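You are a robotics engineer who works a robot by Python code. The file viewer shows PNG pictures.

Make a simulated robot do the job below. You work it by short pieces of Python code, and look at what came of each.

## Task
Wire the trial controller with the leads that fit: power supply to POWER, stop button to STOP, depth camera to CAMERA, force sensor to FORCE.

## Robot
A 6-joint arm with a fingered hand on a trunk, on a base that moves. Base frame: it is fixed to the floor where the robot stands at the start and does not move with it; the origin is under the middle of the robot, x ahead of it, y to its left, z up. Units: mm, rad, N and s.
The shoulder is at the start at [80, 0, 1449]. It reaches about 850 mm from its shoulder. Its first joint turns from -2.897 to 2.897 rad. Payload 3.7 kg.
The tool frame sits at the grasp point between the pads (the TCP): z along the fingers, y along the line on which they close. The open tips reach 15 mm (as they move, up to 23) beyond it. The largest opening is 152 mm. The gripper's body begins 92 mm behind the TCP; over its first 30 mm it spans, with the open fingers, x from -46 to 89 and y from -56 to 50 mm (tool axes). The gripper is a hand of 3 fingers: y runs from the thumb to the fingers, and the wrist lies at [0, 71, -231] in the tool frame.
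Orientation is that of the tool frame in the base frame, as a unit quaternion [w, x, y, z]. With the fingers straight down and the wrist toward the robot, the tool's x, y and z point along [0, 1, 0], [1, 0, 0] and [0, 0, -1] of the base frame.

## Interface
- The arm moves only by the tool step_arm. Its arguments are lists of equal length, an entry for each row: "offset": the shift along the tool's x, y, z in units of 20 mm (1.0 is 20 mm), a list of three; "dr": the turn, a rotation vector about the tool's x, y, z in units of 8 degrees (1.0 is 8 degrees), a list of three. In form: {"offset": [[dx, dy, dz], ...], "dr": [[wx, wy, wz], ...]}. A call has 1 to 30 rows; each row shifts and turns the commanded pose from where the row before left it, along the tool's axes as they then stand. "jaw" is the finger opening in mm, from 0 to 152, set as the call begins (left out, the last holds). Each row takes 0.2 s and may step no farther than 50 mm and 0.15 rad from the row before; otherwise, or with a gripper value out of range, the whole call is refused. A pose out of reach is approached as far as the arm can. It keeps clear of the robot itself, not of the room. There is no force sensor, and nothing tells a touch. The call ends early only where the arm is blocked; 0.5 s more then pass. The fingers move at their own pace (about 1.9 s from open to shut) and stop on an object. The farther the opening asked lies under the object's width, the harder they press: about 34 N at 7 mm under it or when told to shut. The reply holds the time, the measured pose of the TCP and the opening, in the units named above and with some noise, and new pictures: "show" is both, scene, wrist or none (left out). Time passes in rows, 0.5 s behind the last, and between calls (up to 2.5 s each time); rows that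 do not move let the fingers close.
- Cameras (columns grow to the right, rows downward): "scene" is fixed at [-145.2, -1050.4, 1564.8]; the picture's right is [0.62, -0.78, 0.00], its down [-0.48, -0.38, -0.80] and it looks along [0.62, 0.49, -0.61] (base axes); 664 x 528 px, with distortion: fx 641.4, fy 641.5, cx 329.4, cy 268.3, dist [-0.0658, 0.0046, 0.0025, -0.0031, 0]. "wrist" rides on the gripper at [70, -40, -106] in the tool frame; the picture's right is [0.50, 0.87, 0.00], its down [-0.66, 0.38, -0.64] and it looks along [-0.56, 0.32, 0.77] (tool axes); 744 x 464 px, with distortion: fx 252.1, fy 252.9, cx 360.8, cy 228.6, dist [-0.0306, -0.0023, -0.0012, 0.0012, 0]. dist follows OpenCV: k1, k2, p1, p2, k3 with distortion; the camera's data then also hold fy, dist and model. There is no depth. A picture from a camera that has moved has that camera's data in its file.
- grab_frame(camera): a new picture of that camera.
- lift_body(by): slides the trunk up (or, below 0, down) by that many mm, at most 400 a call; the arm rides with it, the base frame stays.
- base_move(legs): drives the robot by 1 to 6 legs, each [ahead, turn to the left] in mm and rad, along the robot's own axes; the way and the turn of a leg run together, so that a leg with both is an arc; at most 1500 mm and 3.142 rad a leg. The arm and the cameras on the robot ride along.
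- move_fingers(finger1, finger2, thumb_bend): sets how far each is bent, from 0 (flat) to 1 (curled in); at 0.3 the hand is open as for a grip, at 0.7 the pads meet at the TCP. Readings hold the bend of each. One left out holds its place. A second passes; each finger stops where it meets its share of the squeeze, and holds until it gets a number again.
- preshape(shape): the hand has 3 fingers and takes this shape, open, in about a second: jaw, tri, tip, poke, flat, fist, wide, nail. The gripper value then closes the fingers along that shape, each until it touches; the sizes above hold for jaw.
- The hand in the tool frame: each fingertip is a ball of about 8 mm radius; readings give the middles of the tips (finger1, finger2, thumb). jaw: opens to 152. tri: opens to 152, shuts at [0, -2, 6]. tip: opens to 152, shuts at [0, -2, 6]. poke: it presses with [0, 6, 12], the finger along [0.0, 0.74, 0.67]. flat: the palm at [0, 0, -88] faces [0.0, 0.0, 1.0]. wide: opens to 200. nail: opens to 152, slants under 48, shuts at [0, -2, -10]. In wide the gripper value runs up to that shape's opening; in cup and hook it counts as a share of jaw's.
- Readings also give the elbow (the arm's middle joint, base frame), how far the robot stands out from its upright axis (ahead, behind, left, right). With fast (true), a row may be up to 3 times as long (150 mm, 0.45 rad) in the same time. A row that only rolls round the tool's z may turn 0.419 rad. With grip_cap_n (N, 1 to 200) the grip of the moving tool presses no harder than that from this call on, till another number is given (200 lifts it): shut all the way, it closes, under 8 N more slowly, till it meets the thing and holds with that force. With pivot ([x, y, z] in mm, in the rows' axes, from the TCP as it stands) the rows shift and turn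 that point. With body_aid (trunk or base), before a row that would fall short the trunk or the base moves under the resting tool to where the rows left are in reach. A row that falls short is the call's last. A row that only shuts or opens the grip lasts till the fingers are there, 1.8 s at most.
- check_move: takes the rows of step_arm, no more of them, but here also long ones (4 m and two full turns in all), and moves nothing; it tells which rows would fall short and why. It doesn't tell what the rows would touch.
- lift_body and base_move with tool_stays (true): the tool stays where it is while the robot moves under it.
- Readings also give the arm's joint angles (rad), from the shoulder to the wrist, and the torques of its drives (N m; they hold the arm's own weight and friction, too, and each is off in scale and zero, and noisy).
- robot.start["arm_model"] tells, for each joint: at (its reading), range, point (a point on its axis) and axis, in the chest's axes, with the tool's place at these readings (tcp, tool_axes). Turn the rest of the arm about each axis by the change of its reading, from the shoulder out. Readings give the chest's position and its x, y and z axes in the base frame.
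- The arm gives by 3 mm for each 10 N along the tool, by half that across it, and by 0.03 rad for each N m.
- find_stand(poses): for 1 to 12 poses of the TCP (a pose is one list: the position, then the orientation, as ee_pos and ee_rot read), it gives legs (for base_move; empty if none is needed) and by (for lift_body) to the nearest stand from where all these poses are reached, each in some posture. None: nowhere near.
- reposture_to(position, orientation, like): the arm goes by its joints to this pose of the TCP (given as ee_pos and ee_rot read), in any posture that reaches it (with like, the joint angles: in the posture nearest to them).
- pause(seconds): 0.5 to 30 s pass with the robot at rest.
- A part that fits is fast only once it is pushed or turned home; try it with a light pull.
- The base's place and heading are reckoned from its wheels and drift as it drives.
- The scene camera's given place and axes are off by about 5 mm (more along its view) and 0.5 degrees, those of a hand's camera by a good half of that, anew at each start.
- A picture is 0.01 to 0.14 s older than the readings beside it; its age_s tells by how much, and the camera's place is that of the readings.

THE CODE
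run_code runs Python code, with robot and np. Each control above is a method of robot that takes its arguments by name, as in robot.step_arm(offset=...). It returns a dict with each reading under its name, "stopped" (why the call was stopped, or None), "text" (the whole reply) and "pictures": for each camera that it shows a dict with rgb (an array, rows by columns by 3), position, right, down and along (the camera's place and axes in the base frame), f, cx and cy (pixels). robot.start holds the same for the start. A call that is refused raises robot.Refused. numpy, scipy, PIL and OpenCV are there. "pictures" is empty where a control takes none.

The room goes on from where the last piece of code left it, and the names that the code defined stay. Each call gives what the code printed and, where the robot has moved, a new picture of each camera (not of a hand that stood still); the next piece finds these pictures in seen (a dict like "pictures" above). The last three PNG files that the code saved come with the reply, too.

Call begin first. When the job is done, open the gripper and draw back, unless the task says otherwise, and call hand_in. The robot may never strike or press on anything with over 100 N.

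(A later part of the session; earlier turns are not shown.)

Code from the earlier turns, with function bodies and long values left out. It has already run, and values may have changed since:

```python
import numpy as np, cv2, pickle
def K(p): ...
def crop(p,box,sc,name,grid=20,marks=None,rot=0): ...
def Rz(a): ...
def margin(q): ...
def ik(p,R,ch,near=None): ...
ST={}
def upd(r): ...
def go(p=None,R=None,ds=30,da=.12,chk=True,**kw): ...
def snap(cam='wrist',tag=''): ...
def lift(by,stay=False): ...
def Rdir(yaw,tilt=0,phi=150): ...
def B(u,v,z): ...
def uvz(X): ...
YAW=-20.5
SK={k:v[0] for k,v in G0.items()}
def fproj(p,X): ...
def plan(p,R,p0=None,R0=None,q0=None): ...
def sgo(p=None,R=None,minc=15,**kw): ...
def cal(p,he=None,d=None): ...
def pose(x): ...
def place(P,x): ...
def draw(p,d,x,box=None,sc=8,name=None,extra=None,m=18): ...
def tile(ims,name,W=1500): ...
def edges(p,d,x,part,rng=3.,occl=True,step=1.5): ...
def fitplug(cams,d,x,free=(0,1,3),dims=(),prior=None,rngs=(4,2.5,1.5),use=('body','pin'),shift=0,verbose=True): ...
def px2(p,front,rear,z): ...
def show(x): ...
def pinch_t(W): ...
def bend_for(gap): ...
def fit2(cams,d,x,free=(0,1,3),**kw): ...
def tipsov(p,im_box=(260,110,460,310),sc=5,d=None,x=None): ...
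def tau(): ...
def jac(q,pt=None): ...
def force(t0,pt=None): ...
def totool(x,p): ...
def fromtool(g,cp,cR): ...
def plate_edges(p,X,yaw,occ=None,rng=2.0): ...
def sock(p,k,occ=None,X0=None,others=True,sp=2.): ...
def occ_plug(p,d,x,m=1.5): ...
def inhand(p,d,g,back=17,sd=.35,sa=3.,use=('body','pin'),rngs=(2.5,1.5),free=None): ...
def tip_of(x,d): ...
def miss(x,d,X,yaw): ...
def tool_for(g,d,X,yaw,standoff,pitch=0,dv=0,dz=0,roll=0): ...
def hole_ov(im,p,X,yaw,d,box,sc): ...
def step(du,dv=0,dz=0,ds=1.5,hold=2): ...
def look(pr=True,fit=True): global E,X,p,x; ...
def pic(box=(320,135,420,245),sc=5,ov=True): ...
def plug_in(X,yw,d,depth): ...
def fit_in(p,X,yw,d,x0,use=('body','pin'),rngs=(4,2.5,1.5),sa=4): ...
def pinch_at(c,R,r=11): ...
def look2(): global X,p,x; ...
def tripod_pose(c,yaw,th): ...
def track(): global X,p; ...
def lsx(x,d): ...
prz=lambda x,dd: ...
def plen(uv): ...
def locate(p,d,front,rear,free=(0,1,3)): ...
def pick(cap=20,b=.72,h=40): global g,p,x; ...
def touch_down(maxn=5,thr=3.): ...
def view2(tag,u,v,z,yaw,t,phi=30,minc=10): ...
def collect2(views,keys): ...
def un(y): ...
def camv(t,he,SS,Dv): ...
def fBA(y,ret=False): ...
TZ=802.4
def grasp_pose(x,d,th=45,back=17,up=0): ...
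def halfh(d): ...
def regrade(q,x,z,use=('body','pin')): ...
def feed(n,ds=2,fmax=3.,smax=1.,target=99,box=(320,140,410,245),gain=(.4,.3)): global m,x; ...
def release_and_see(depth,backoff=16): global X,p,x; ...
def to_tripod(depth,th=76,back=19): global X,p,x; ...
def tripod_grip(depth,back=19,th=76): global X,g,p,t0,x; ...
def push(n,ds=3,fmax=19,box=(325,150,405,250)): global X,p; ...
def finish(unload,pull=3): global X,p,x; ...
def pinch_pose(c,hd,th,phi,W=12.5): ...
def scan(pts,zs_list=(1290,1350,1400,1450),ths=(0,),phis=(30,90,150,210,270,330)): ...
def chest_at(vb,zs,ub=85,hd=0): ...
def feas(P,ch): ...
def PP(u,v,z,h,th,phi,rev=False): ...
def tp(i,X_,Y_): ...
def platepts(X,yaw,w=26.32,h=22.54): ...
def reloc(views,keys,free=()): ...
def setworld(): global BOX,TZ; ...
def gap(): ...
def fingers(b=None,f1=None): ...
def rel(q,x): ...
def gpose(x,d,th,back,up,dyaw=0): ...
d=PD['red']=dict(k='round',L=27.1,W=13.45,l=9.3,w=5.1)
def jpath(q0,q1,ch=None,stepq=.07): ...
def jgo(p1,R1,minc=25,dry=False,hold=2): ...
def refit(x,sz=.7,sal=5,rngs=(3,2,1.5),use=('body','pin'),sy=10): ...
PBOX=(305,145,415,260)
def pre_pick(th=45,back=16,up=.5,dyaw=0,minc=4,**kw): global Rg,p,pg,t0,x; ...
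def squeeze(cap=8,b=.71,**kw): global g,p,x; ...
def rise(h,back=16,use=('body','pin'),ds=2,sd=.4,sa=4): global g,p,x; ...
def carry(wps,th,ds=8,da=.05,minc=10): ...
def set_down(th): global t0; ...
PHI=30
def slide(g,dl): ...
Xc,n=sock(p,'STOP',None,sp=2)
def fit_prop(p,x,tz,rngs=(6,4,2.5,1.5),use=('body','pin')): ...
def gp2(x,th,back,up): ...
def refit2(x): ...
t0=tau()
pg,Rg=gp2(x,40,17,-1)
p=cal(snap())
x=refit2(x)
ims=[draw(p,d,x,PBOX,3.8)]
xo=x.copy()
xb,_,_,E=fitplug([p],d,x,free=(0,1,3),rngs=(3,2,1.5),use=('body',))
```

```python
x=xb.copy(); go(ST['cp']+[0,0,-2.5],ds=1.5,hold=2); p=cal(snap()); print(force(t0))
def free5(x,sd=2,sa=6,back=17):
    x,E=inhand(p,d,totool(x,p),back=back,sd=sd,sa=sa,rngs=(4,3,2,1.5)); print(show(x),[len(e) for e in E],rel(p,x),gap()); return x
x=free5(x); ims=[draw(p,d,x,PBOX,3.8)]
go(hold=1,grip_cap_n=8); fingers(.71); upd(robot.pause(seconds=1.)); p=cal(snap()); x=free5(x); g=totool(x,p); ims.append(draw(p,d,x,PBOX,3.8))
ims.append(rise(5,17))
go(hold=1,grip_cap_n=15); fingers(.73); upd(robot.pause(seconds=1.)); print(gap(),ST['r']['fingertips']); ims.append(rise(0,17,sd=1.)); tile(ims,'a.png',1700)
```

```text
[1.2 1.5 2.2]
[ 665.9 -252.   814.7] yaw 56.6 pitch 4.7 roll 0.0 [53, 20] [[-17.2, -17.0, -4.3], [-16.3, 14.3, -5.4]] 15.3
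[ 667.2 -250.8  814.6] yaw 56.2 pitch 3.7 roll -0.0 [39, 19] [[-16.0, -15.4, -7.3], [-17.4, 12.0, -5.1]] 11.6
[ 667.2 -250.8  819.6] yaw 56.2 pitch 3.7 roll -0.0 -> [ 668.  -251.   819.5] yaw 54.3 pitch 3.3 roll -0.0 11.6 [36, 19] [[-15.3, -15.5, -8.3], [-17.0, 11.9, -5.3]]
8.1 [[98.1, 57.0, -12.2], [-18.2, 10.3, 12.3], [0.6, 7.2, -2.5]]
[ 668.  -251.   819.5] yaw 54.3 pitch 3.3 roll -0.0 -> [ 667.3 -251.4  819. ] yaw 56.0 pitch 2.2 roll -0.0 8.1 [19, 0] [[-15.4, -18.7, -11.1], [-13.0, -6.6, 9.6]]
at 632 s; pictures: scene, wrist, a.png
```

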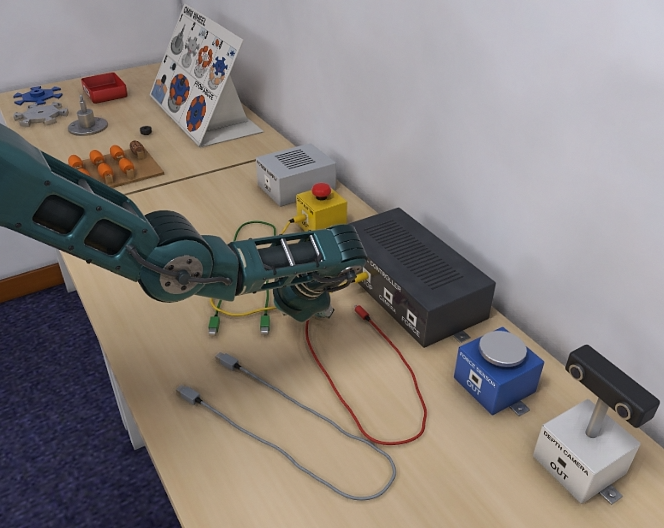

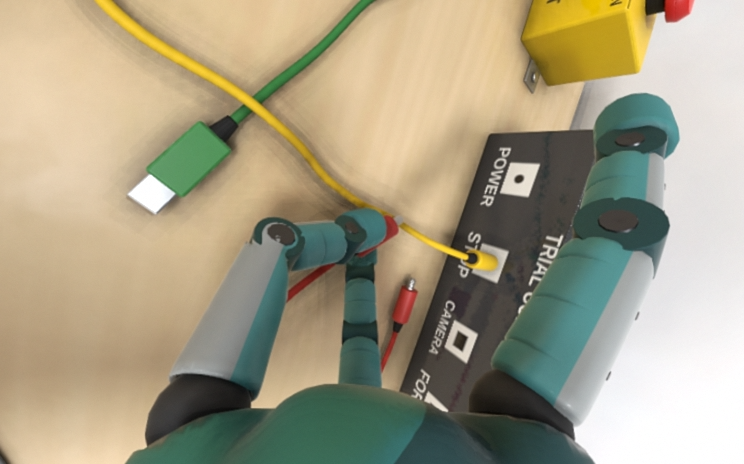

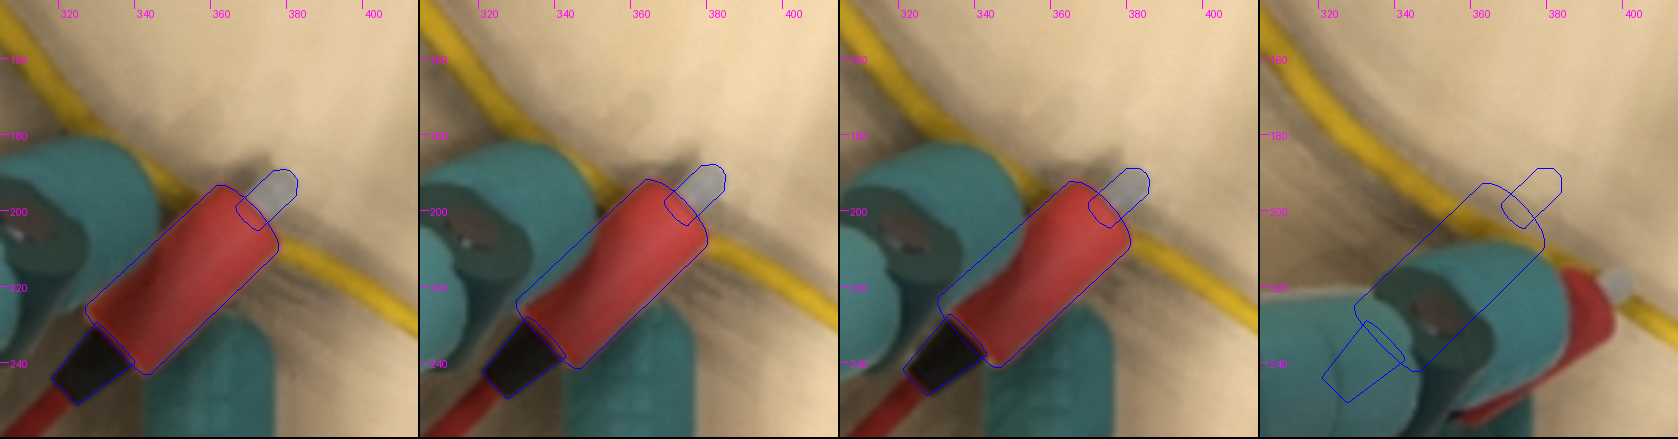

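```python
go(ST['cp']+[0,0,9],ds=2); print(gap())
Rn=Rz(np.radians(-25))@ST['cR']; go(ST['cp']+B(8,12,0),Rn,ds=3,da=.03,hold=1); print(gap(),ST['q'])
r=lift(-40,True); print(gap(),ST['q'],uvz(ST['cp']))
Rn=Rz(np.radians(-12))@ST['cR']; go(ST['cp']+B(32,52,0),Rn,ds=3,da=.03,hold=1); print(gap(),ST['q'],ST['r']['fingertips'])
p=cal(snap()); print(uvz(ST['cp']+np.array(ST['r']['fingertips'])@ST['cR'].T))
```

```text
7.3
-3.4 [-0.08   0.426  0.     1.129  0.653 -1.604  0.356]
-3.4 [-0.08   0.415  0.     1.3    0.661 -1.731  0.454] [ 665.  -253.4  833. ]
-3.4 [-0.23   0.476  0.     1.194  0.63  -1.473  0.71 ] [[98.1, 57.0, -12.2], [-10.4, 6.0, 7.7], [-0.7, 0.7, 1.6]]
[[ 771.9 -175.2  915. ]
 [ 700.8 -211.1  823.2]
 [ 698.1 -202.   831.6]]
at 644 s; pictures: scene, wrist
```

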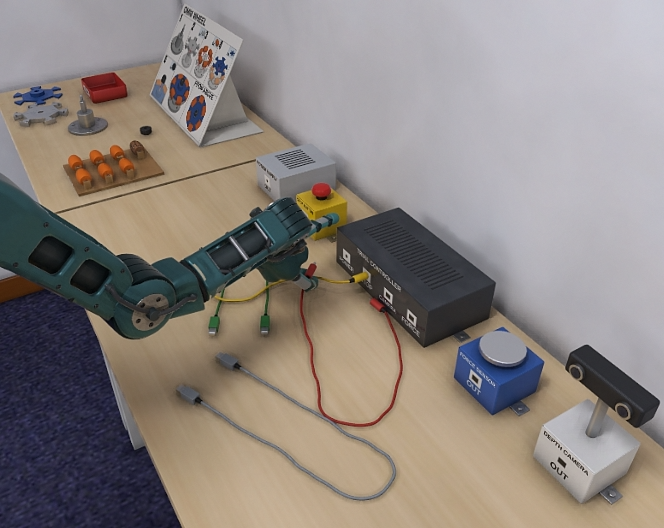

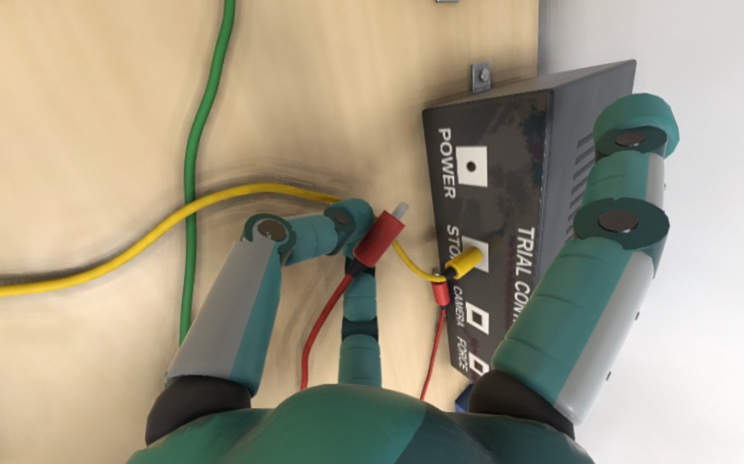

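```python
ps=snap('scene')
tile([crop(p,(300,160,490,320),5,None),crop(ps,(260,240,400,330),6,None)],'a.png',1900)
```

```text
at 644 s; pictures: a.png
```

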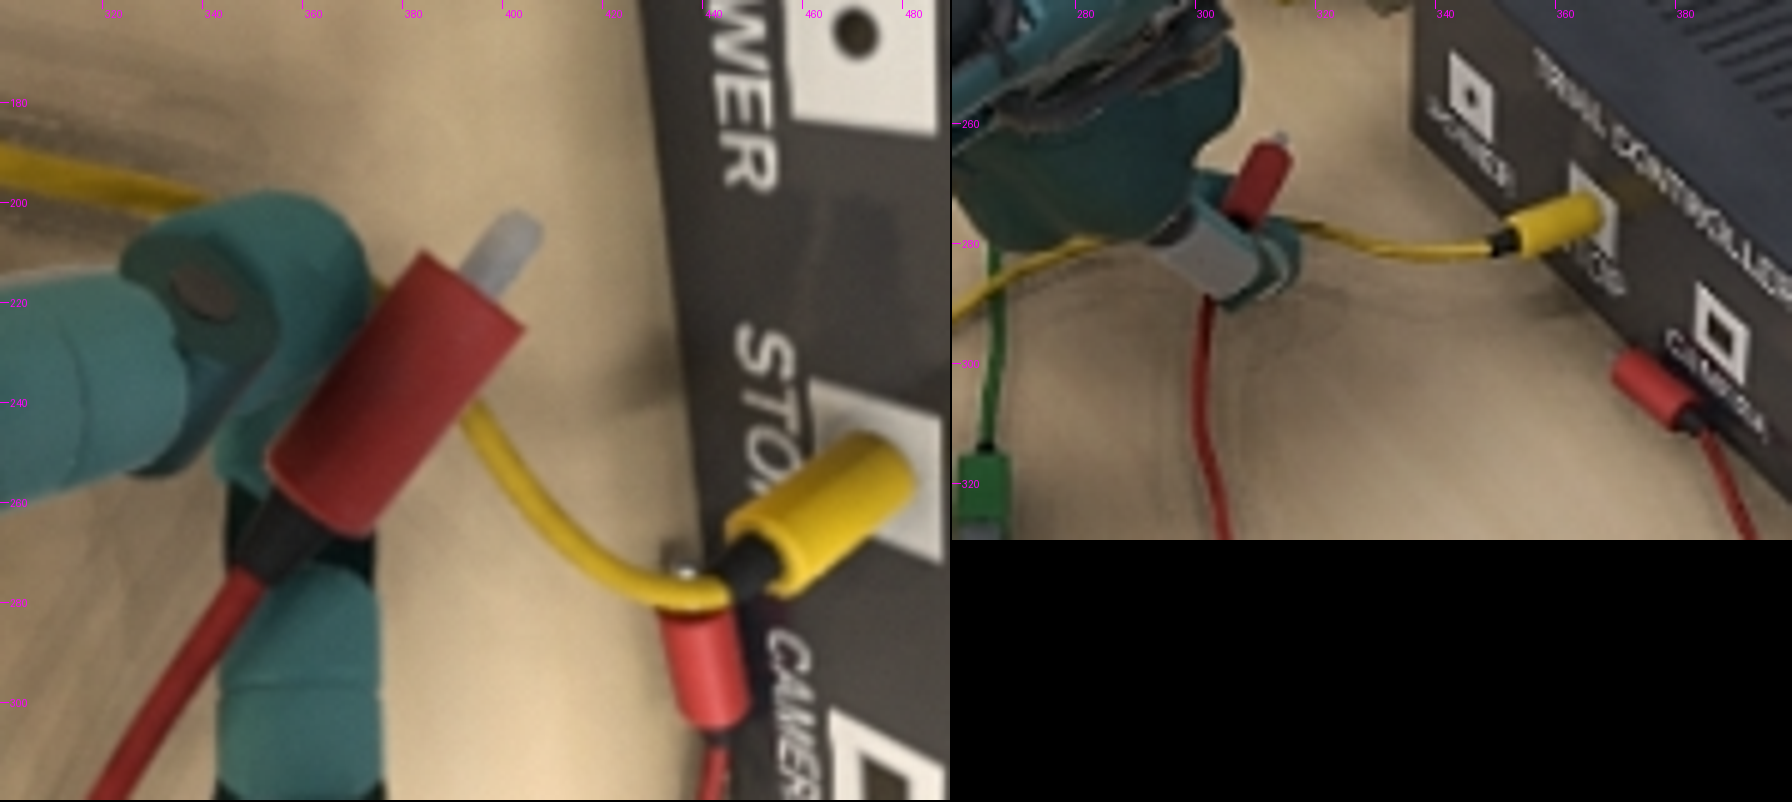

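```python
Rn=Rz(np.radians(15))@ST['cR']; go(ST['cp']+B(-32,-52,0),Rn,ds=2.5,da=.03,hold=1)
go(ST['cp']+B(-30,-45,-8),ds=2.5,hold=1); p=cal(snap()); ps=snap('scene'); print(uvz(ST['cp']+np.array(ST['r']['fingertips'])@ST['cR'].T))
tile([crop(p,(280,140,490,320),4,None),crop(ps,(250,260,400,360),6,None)],'a.png',1900)
```

```text
[[ 700.6 -253.7  907. ]
 [ 639.8 -303.   816.5]
 [ 634.3 -296.1  821.6]]
at 655 s; pictures: scene, wrist, a.png
```

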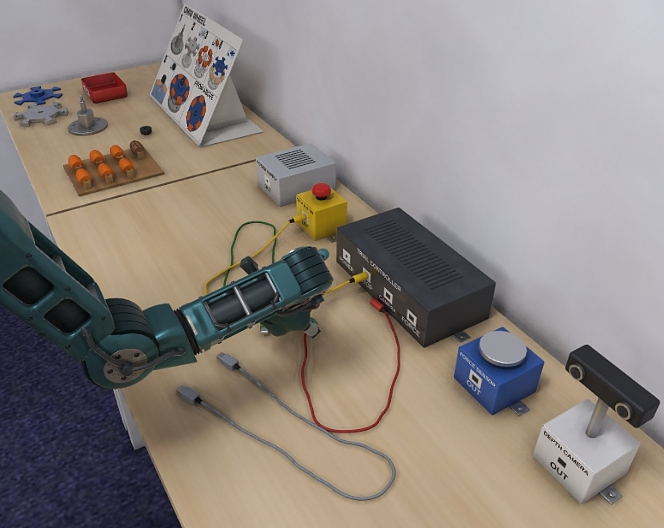

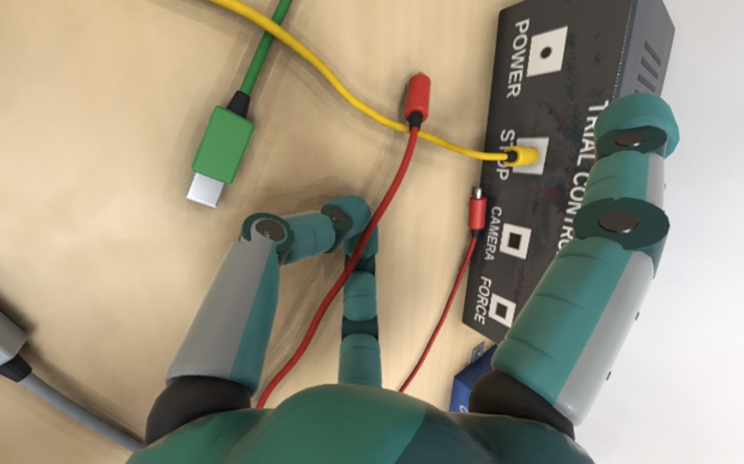

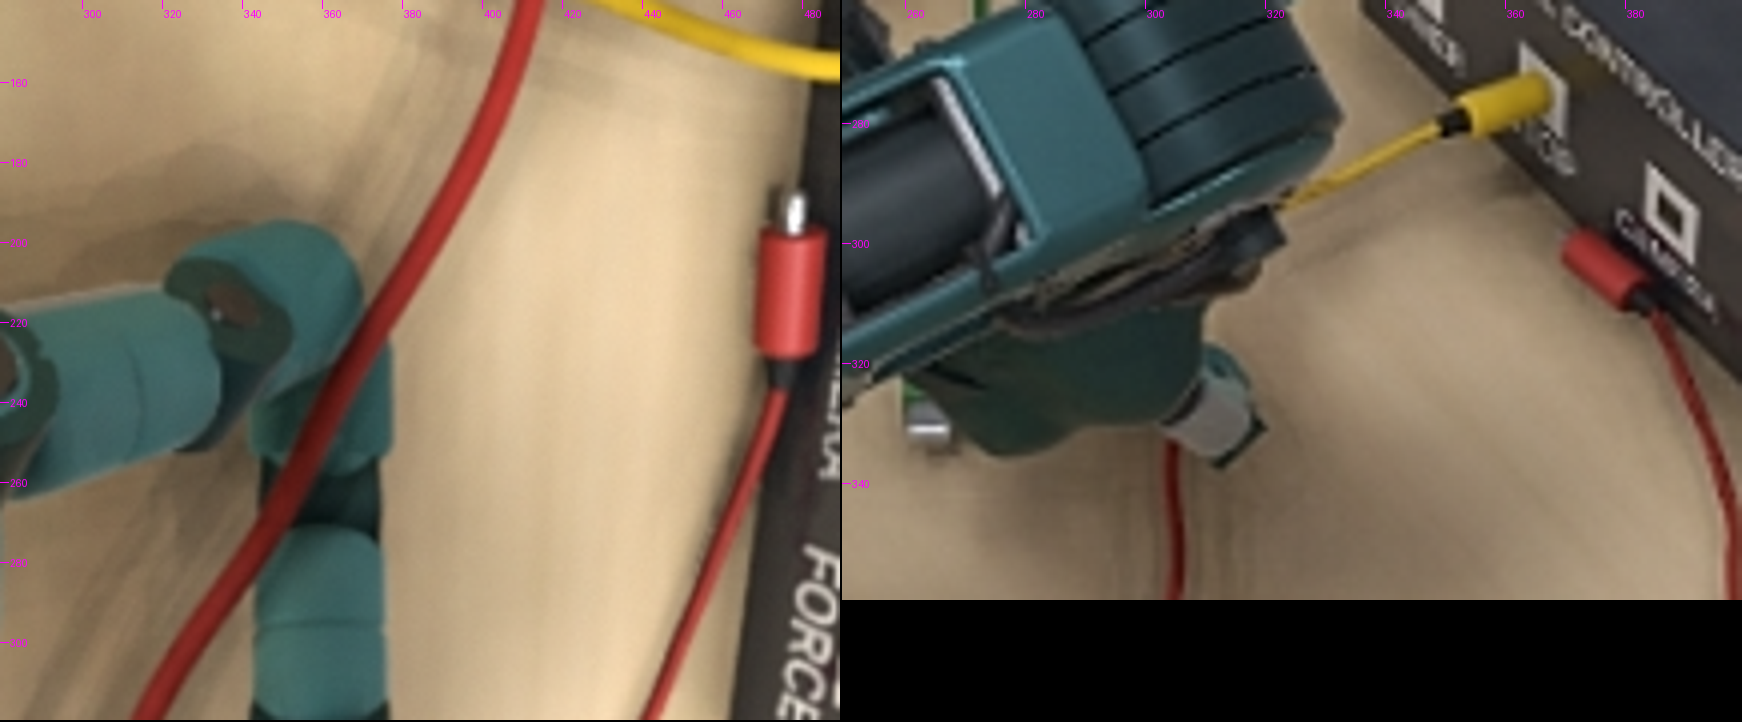

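```python
go(ST['cp']+[0,0,-1],hold=1,grip_cap_n=200); fingers(bend_for(24)); go(ST['cp']+[0,0,45],ds=5)
sgo(*PP(670,-245,850,30,45,30),ds=8,hold=2,minc=8); p=cal(snap()); crop(p,(280,100,460,280),5,'a.png')
```

```text
at 662 s; pictures: scene, wrist, a.png
```

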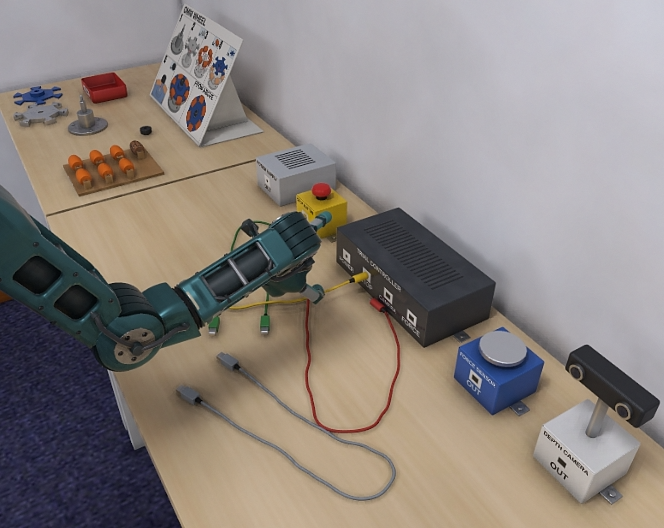

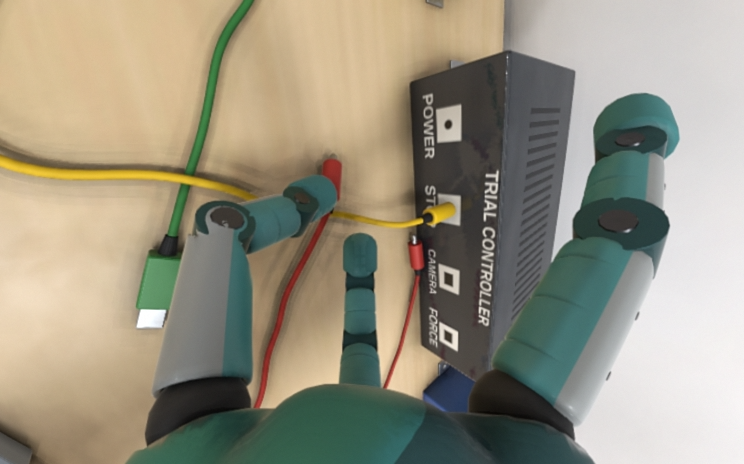

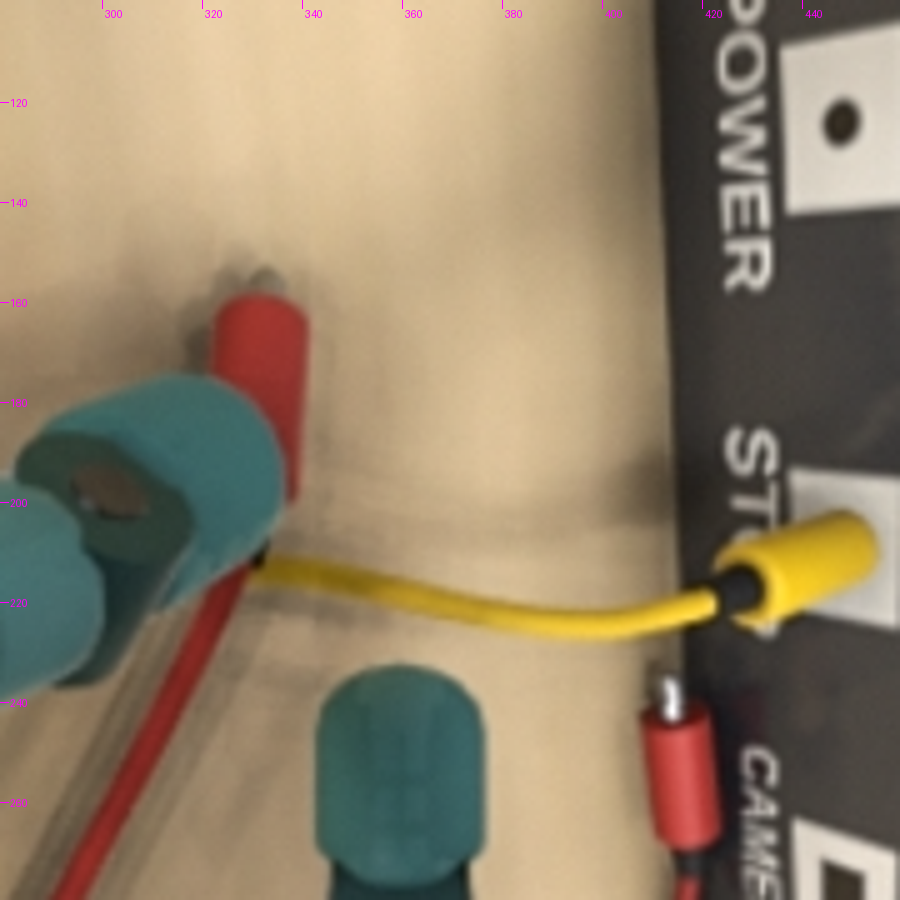

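```python
import inspect
p=cal(snap())
from PIL import Image
Image.fromarray(p['rgb']).resize((1488,928),Image.LANCZOS).save('w.png')
s=robot.grab_frame(camera='scene')
Image.fromarray(s['pictures']['scene']['rgb']).resize((1328,1056),Image.LANCZOS).save('s.png')
```

```text
at 662 s; pictures: w.png, s.png
```

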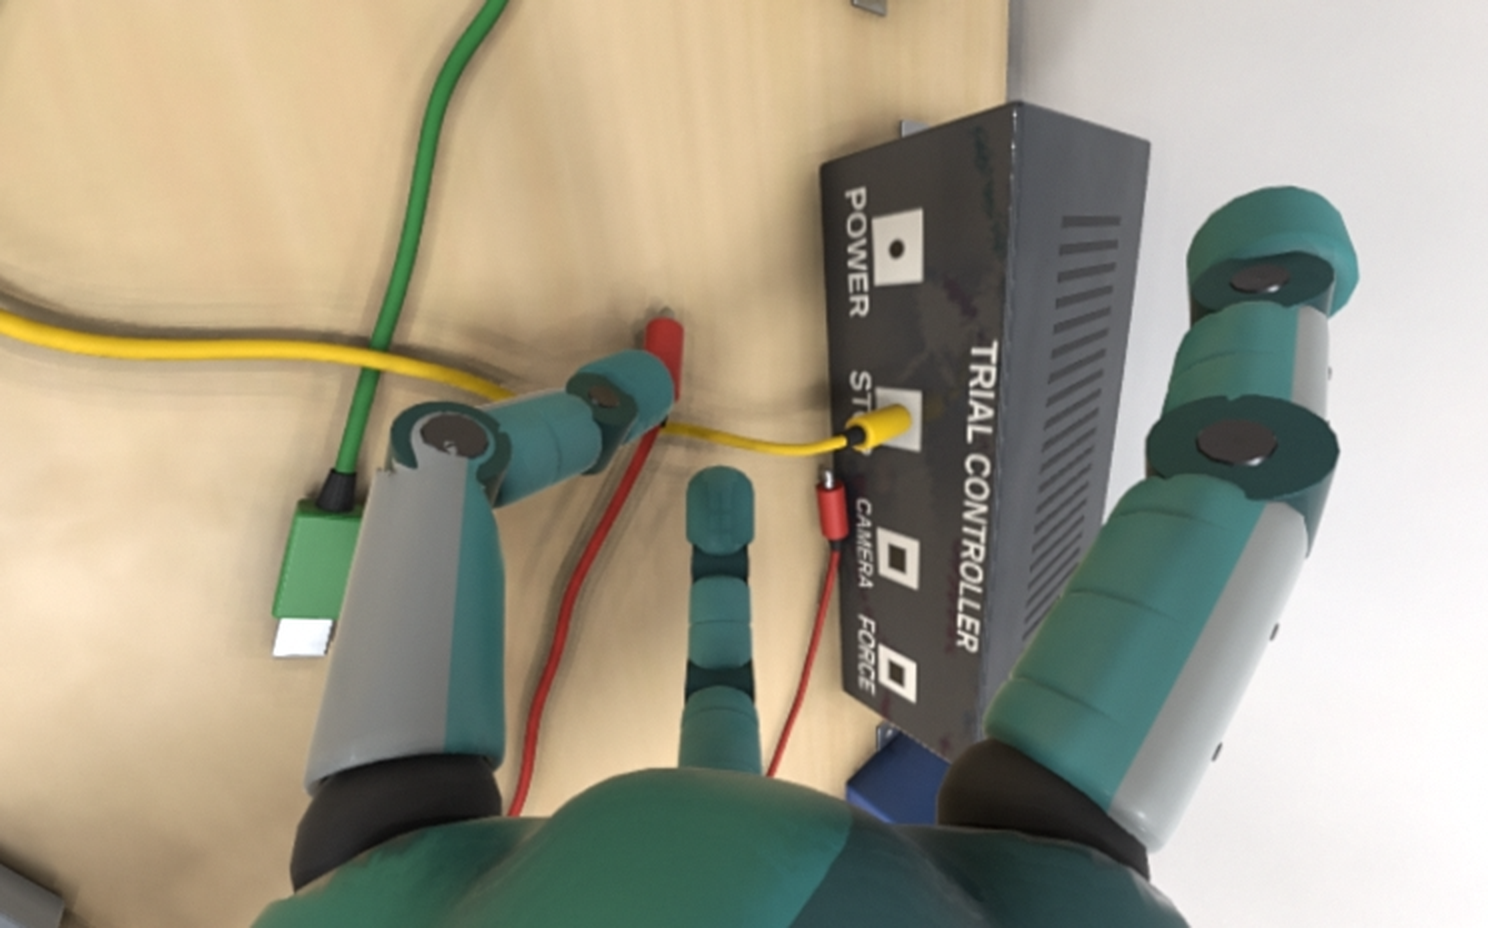

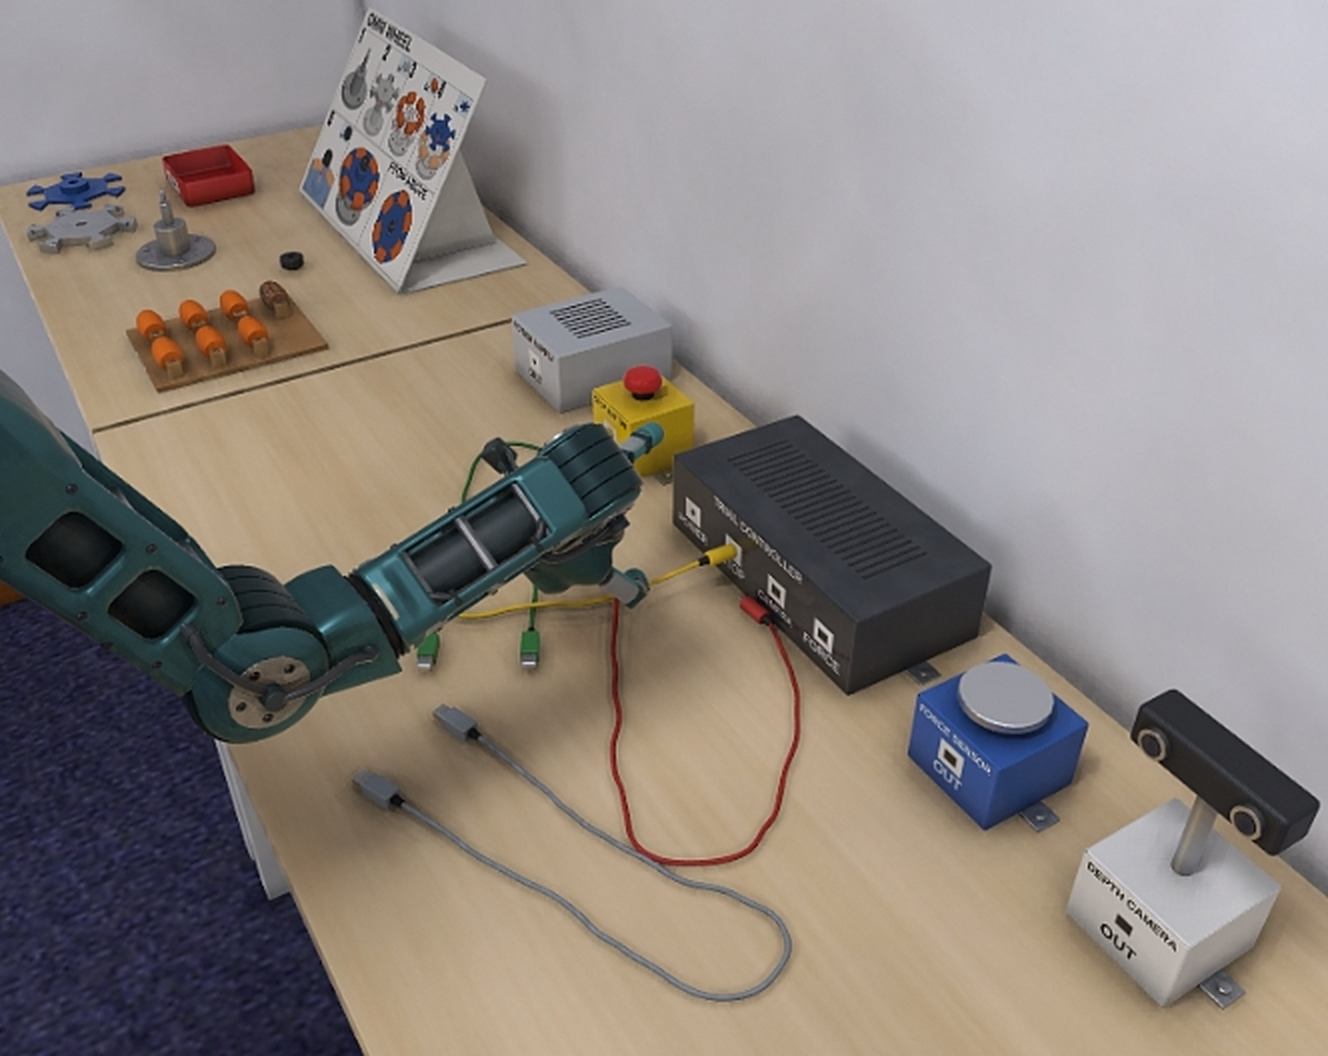

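```python
import time
t_=time.time()
print(uvz(ST['ch'][0]), np.degrees(np.arctan2(ST['ch'][1][1,0],ST['ch'][1][0,0]))-YAW)
am=robot.start['arm_model']; print(am)
def hscan(u,v,z,phi,th,ch,hs=range(-140,141,10)):
    s=''
    for h in hs:
        L=ik(*PP(u,v,z,h,th,phi),ch)
        mg=max([margin(q) for q in L]) if len(L) else -1
        s+='#' if mg>.08 else ('+' if mg>0.01 else '.')
        if h in(-100,-50,-10,0,40,90): s+=' '
    return s
for zs in (1250,1327,1400):
    ch=(np.r_[ST['ch'][0][:2],zs],ST['ch'][1])
    for phi in (30,270,150):
        for th in (30,45):
            print(zs,phi,th,hscan(690,-225,808,phi,th,ch))
print(time.time()-t_)
```

```text
[  80.6 -395.9 1327.5] -0.39805745618826904
{'at': [1.37584, 0.66026, 0.0, 1.31109, -0.7648, -1.99718, -1.69576], 'range': [[-2.86234, 2.86234], [-1.15192, 2.16421], [0.0, 0.0], [0.03491, 2.56563], [-2.86234, 2.86234], [-2.00713, 0.95993], [-3.00197, 3.00197]], 'point': [[80.0, 0.3, 98.3], [80.0, 0.2, 0.1], [92.2, -61.4, -80.8], [126.0, -232.3, -248.0], [143.5, -321.4, -247.6], [175.3, -482.1, -178.2], [130.3, -482.1, -231.8]], 'axis': [[0.0, -0.0002, -1.0], [-0.981, -0.1938, 0.0001], [0.0, 0.0, 0.0], [-0.981, -0.1938, 0.0001], [0.1784, -0.9033, 0.3901], [-0.7602, 0.1252, 0.6375], [-0.6426, 0.0001, -0.7662]], 'slides': [False, False, False, False, False, False, False], 'tcp': [104.7, -482.2, -408.8], 'tool_axes': [[0.0004, 1.0, -0.0002], [1.0, -0.0004, 0.0003], [0.0003, -0.0002, -1.0]]}
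1250 30 30 ..... .#### #### # ###+ +.+.. .....
1250 30 45 ..... .+### #### # #### #++.. .....
1250 270 30 ..... ....# #### # #.## ##### .....
1250 270 45 ..... ..... #### # #+## ####. .....
1250 150 30 ..... ..... .+.+ + #### ##### ###.+
1250 150 45 ..... ..... .++# # #### ##### ##...
1327 30 30 ..... .#### #### # #### #.... .....
1327 30 45 ..... ..### #### # #### ##... .....
1327 270 30 ..... ..... #### # #.## ####. .....
1327 270 45 ..... ..... .### # #### ###.. .....
1327 150 30 ..... ..... ...# # #### ##### ##+..
1327 150 45 ..... ..... ..## # #### ##### #....
1400 30 30 ..... ....# #### # ##.. ..... .....
1400 30 45 ..... ....# #### # ###. ..... .....
1400 270 30 ..... ..... ..## # #### #.... .....
1400 270 45 ..... ..... ...# # #.## ..... .....
1400 150 30 ..... ..... .... . .### ##### .....
1400 150 45 ..... ..... .... # #### ####. .....
0.4039134979248047
at 662 s; pictures: none, as the robot has not moved
```

```python
for zs in (1200,1250,1290,1327,1370):
    ch=(np.r_[ST['ch'][0][:2],zs],ST['ch'][1])
    for th in (35,45,52):
        P=[PP(685,-235,840,70,th,270),PP(685,-235,808,70,th,270),PP(660,-230,815,35,th,270),PP(660,-201,815,0,th,270),PP(730,-201,839,0,th,270),PP(772,-201,839,0,th,270)]
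        r=feas(P,ch); r2=feas(P[3:],ch)
        print(zs,th,r and (r[0],r[1].round(2),r[2].round(2)),'|',r2 and (r2[0],r2[1].round(2),r2[2].round(2)))
```

```text
1200 35 None | (np.float64(0.43), array([-0.58,  0.26,  0.  ,  1.8 , -0.7 , -0.94, -2.51]), array([-0.45,  0.57,  0.  ,  1.39, -0.63, -0.78, -2.54]))
1200 45 None | (np.float64(0.64), array([-0.62,  0.17,  0.  ,  1.79, -0.97, -0.76, -2.27]), array([-0.47,  0.47,  0.  ,  1.42, -0.89, -0.62, -2.31]))
1200 52 None | (np.float64(0.82), array([-0.64,  0.13,  0.  ,  1.75, -1.23, -0.68, -2.02]), array([-0.49,  0.42,  0.  ,  1.4 , -1.18, -0.52, -2.03]))
1250 35 None | (np.float64(0.58), array([-0.58,  0.22,  0.  ,  1.66, -0.81, -0.81, -2.35]), array([-0.45,  0.54,  0.  ,  1.25, -0.75, -0.65, -2.38]))
1250 45 None | (np.float64(0.89), array([-0.62,  0.15,  0.  ,  1.63, -1.15, -0.67, -2.03]), array([-0.47,  0.46,  0.  ,  1.26, -1.13, -0.52, -2.03]))
1250 52 None | (np.float64(0.99), array([-0.64,  0.12,  0.  ,  1.57, -1.47, -0.63, -1.72]), array([-0.49,  0.42,  0.  ,  1.22, -1.51, -0.48, -1.65]))
1290 35 None | (np.float64(0.74), array([-0.58,  0.21,  0.  ,  1.53, -0.93, -0.71, -2.19]), array([-0.45,  0.54,  0.  ,  1.1 , -0.92, -0.55, -2.18]))
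1290 45 None | (np.float64(1.05), array([-0.62,  0.15,  0.  ,  1.48, -1.34, -0.63, -1.79]), array([-0.47,  0.47,  0.  ,  1.09, -1.41, -0.47, -1.71]))
1290 52 None | (np.float64(1.0), array([-0.64,  0.13,  0.  ,  1.41, -1.68, -0.64, -1.46]), array([-0.49,  0.44,  0.  ,  1.03, -1.83, -0.5 , -1.29]))
1327 35 None | (np.float64(0.88), array([-0.58,  0.21,  0.  ,  1.38, -1.08, -0.63, -1.99]), array([-0.45,  0.56,  0.  ,  0.92, -1.17, -0.47, -1.89]))
1327 45 None | (np.float64(0.85), array([-0.62,  0.17,  0.  ,  1.31, -1.55, -0.61, -1.54]), array([-0.47,  0.5 ,  0.  ,  0.88, -1.75, -0.47, -1.33]))
1327 52 None | (np.float64(0.74), array([-0.64,  0.16,  0.  ,  1.22, -1.88, -0.67, -1.21]), array([-0.49,  0.5 ,  0.  ,  0.79, -2.13, -0.57, -0.95]))
1370 35 None | (np.float64(0.54), array([-0.58,  0.24,  0.  ,  1.18, -1.32, -0.57, -1.7 ]), array([-0.45,  0.65,  0.  ,  0.57, -1.7 , -0.43, -1.3 ]))
1370 45 None | (np.float64(0.39), array([-0.62,  0.22,  0.  ,  1.07, -1.82, -0.63, -1.21]), array([-0.47,  0.64,  0.  ,  0.43, -2.24, -0.6 , -0.77]))
1370 52 None | None
at 662 s; pictures: none, as the robot has not moved
```

```python
import cv2
from PIL import ImageDraw
def topmap(p,u0,u1,v0,v1,sc=2.5,z=None,grid=50):
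    z=TZ+2 if z is None else z
    us=np.arange(u1,u0,-1/sc); vs=np.arange(v1,v0,-1/sc)
    U,Vv=np.meshgrid(us,vs,indexing='ij'); o=B(0,0,z); eu=B(1,0,z)-o; ev=B(0,1,z)-o
    Xw=o+U.reshape(-1,1)*eu+Vv.reshape(-1,1)*ev
    uv=fproj(p,Xw).reshape(U.shape+(2,)).astype(np.float32)
    im=cv2.remap(p['rgb'],uv[...,0],uv[...,1],cv2.INTER_CUBIC)
    im=Image.fromarray(im); dr=ImageDraw.Draw(im)
    for u in range(int(np.ceil(u0/grid))*grid,int(u1),grid):
        for v in range(int(np.ceil(v0/grid))*grid,int(v1),grid):
            cx,cy=(v1-v)*sc,(u1-u)*sc; dr.line([cx-4,cy,cx+4,cy],fill=(0,0,255)); dr.line([cx,cy-4,cx,cy+4],fill=(0,0,255))
            if u%100==0 and v%100==0: dr.text((cx+3,cy+3),'%d,%d'%(u,v),fill=(0,0,200))
    return im
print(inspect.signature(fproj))
sgo(ST['cp']+[0,0,90],ST['cR'],ds=10)
fingers(0.0,0.0)
print(plan(B(640,-290,960),Rdir(YAW+10,20,30)))
sgo(B(640,-290,960),Rdir(YAW+10,20,30),hold=3)
p=cal(snap())
topmap(p,380,820,-600,60,2.2).save('a.png')
```

```text
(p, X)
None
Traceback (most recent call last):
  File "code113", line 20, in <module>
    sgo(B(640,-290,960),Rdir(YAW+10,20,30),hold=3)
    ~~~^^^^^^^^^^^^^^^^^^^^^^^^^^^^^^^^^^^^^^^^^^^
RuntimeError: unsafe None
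at 666 s; pictures: scene, wrist
```

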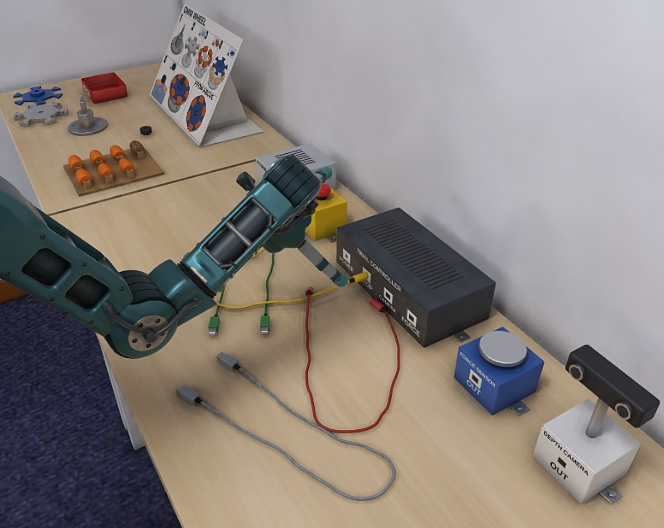

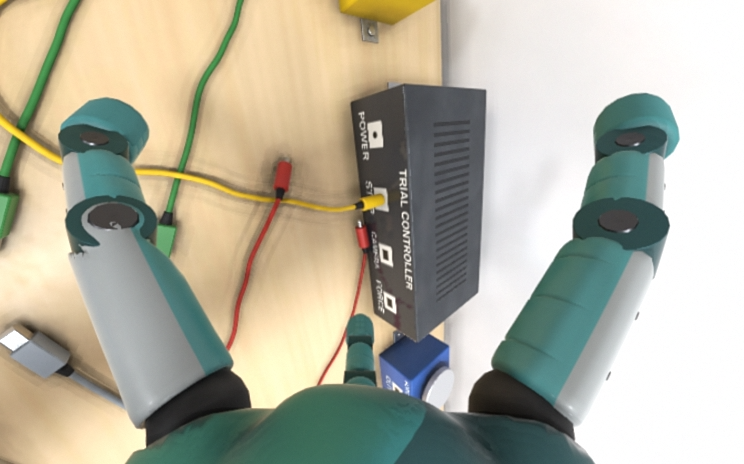

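```python
p=cal(snap())
topmap(p,420,820,-480,20,2.6).save('a.png')
x=px2(p,(285,162),(280,189),TZ+9)
x=fit_prop(p,x,TZ+9.5)
tile([draw(p,d,x,(250,135,320,215),8),crop(p,(250,135,320,215),8,None)],'b.png')
print(uvz(p['position']))
```

```text
fit n [[41, 4]] med res 0.04 px
[ 693.4 -216.1  805.5] yaw 56.0 pitch -24.0 roll 0.0 [[-145.5, -59.8, 55.9], [-77.6, 107.3, 88.5]]
[ 596.  -202.8 1056.4]
at 666 s; pictures: a.png, b.png
```

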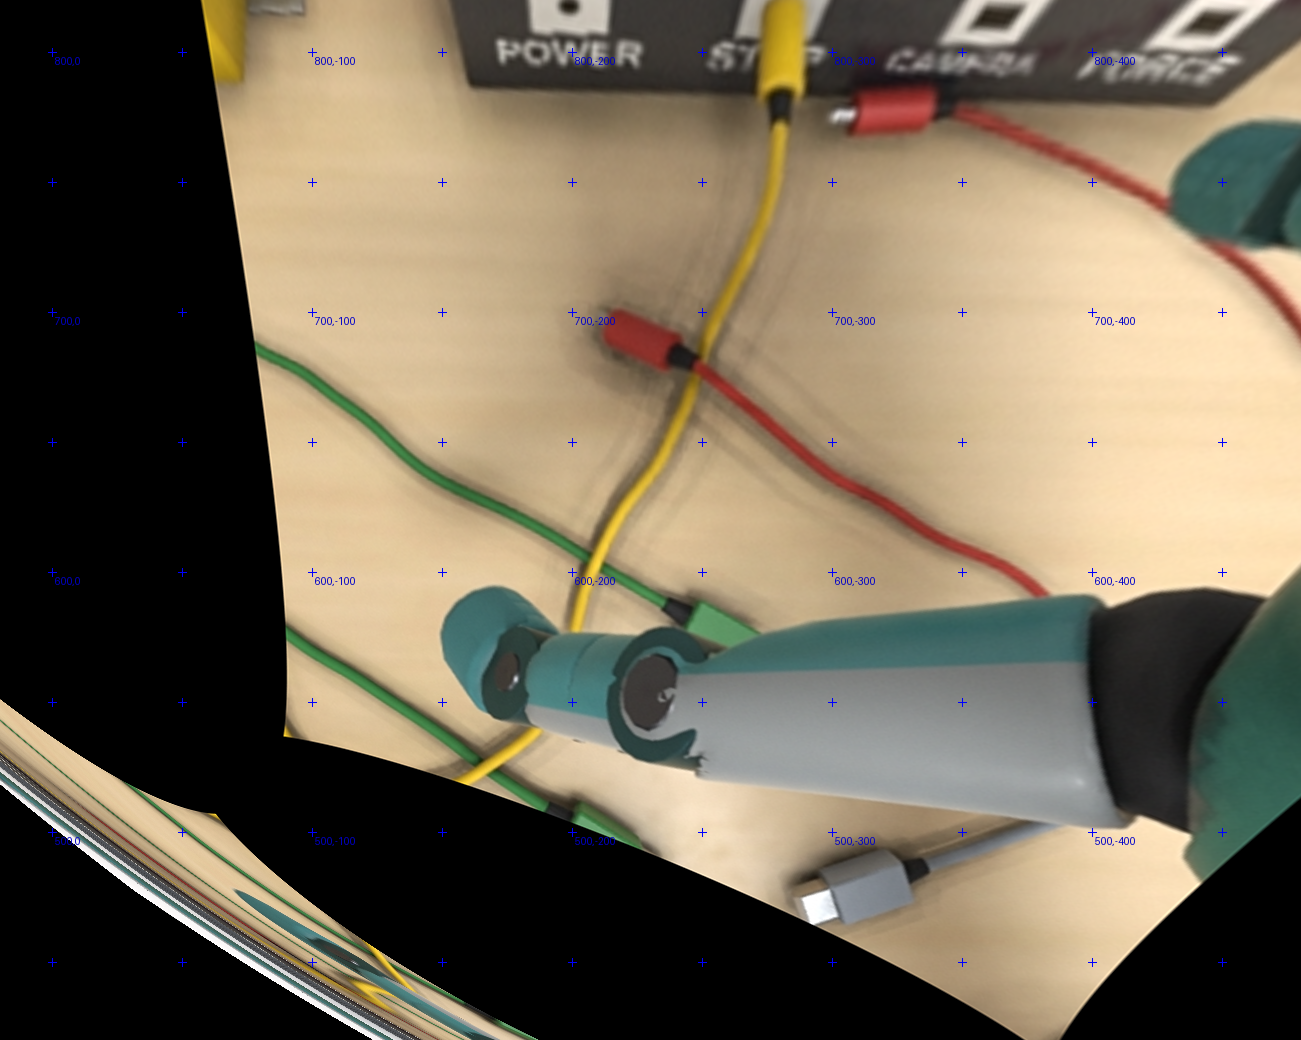

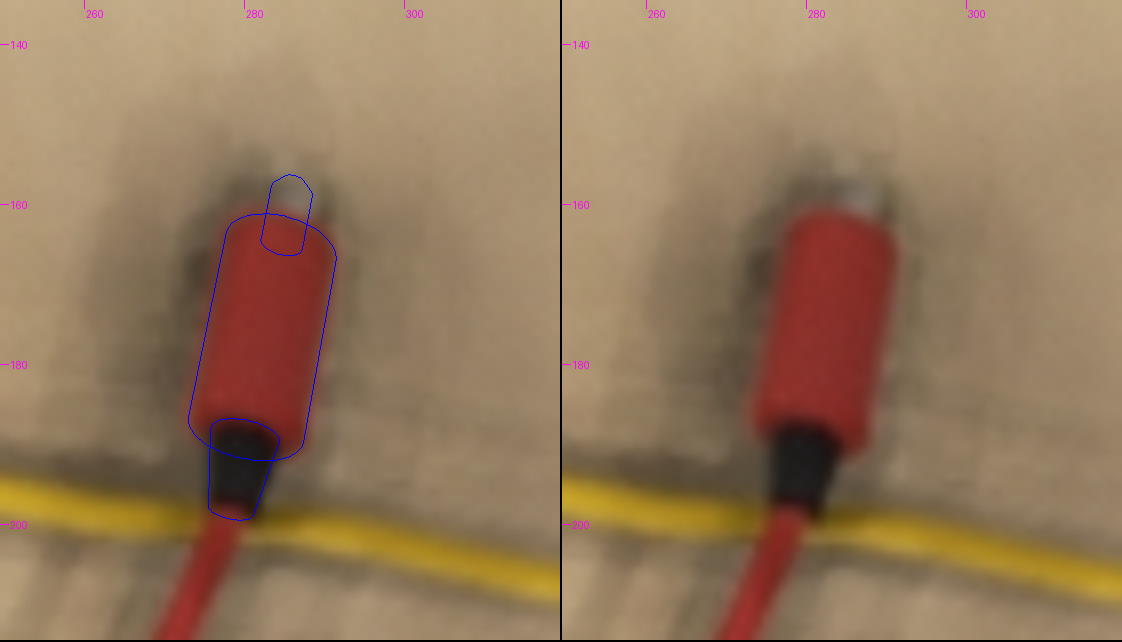

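```python
xA=x.copy()
def tipsr(n=1):
    t=np.array(ST['r']['fingertips']); ang=np.radians([30,150,270])
    return [(round(float(t[i,:2]@[np.cos(a),np.sin(a)]),1),round(float(t[i,:2]@[-np.sin(a),np.cos(a)]),1),float(t[i,2])) for i,a in enumerate(ang)],ST['r']['bend']
PHI=30
for cap in (8,20,200):
    go(hold=1,grip_cap_n=cap); fingers(.64); fingers(.64)
    for b in (.70,.73,.76):
        fingers(b); upd(robot.pause(seconds=1.)); print(cap,b,tipsr(),gap())
fingers(.6)
```

```text
8 0.7 ([(113.5, 0.3, -12.2), (24.5, -0.4, 9.9), (19.3, 0.2, 12.8)], [0.04, 0.6, 0.7]) 22.4
8 0.73 ([(113.5, 0.3, -12.2), (9.7, -0.6, 5.5), (6.1, 0.4, 5.6)], [0.04, 0.7, 0.71]) -1.7
8 0.76 ([(113.5, 0.3, -12.2), (9.7, -0.6, 5.5), (5.6, -0.8, 3.1)], [0.04, 0.7, 0.72]) -2.6
20 0.7 ([(113.5, 0.3, -12.2), (9.3, -0.3, 6.9), (8.4, 0.1, 5.7)], [0.04, 0.69, 0.7]) -0.4
20 0.73 ([(113.5, 0.3, -12.2), (7.8, -0.0, 4.9), (5.8, -0.2, 4.9)], [0.04, 0.7, 0.7]) -4.3
20 0.76 ([(113.5, 0.3, -12.2), (8.2, 0.4, 3.5), (4.8, 0.3, 3.8)], [0.04, 0.71, 0.71]) -4.5
200 0.7 ([(113.5, 0.3, -12.2), (8.2, -0.2, 6.1), (9.1, -0.5, 5.7)], [0.04, 0.69, 0.7]) -1.1
200 0.73 ([(113.5, 0.3, -12.2), (8.2, -0.1, 4.7), (6.4, -0.3, 5.0)], [0.04, 0.7, 0.7]) -3.5
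200 0.76 ([(113.5, 0.3, -12.2), (7.9, -0.3, 4.4), (4.8, 0.3, 4.0)], [0.04, 0.71, 0.7]) -4.6
at 692 s; pictures: scene, wrist
```

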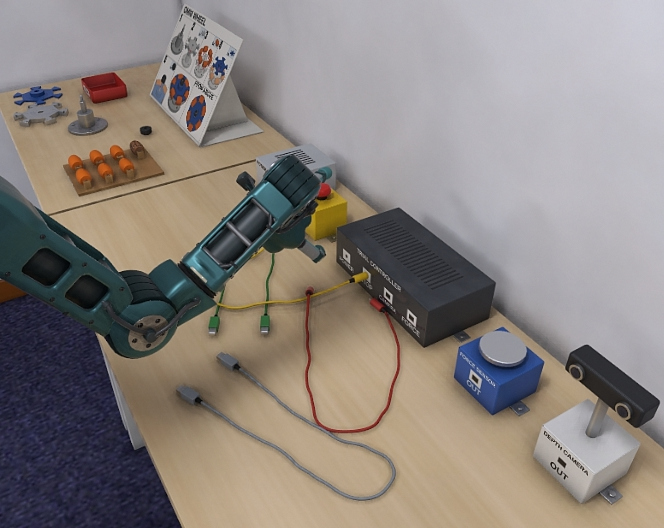

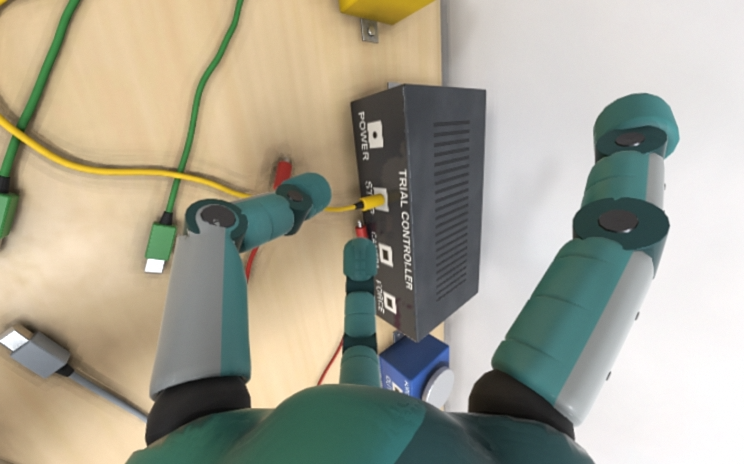

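```python
p0=p
def fit_nose(cams,x,rngs=(4,2.5,1.5),use=('body','pin')):
    def pr(a,b):
        zz=min(place(np.array([[0,0,-halfh(d)],[d['l'],0,-d['w']/2]]),a)[:,2]); return np.r_[(zz-TZ)/.2]
    x,_,_,E=fitplug(cams,d,x,free=(0,1,2,3,4),prior=pr,rngs=rngs,use=use); print(show(x),rel(cams[-1],x)); return x
x=fit_nose([p0],xA)
fingers(bend_for(d['W']+12),0.)
pg,Rg=gp2(x,32,14,0)
sgo(pg+[0,0,28],Rg,ds=12,hold=2,minc=8); p=cal(snap())
x=fit_nose([p0,p],x)
tile([draw(p0,d,x,(250,135,320,215),6),draw(p,d,x,PBOX,5)],'b.png')
```

```text
fit n [[42, 4]] med res 0.06 px
[ 692.8 -216.   807.1] yaw 55.6 pitch -25.0 roll 0.0 [[-145.1, -61.1, 52.3], [-78.8, 106.4, 85.5]]
  fit n [[42, 4], [36, 3]] med res 0.11 px
[ 692.3 -216.7  807.6] yaw 54.2 pitch -28.7 roll 0.0 [[-28.5, -22.8, 19.8], [-29.3, 21.0, 19.7]]
at 696 s; pictures: scene, wrist, b.png
```

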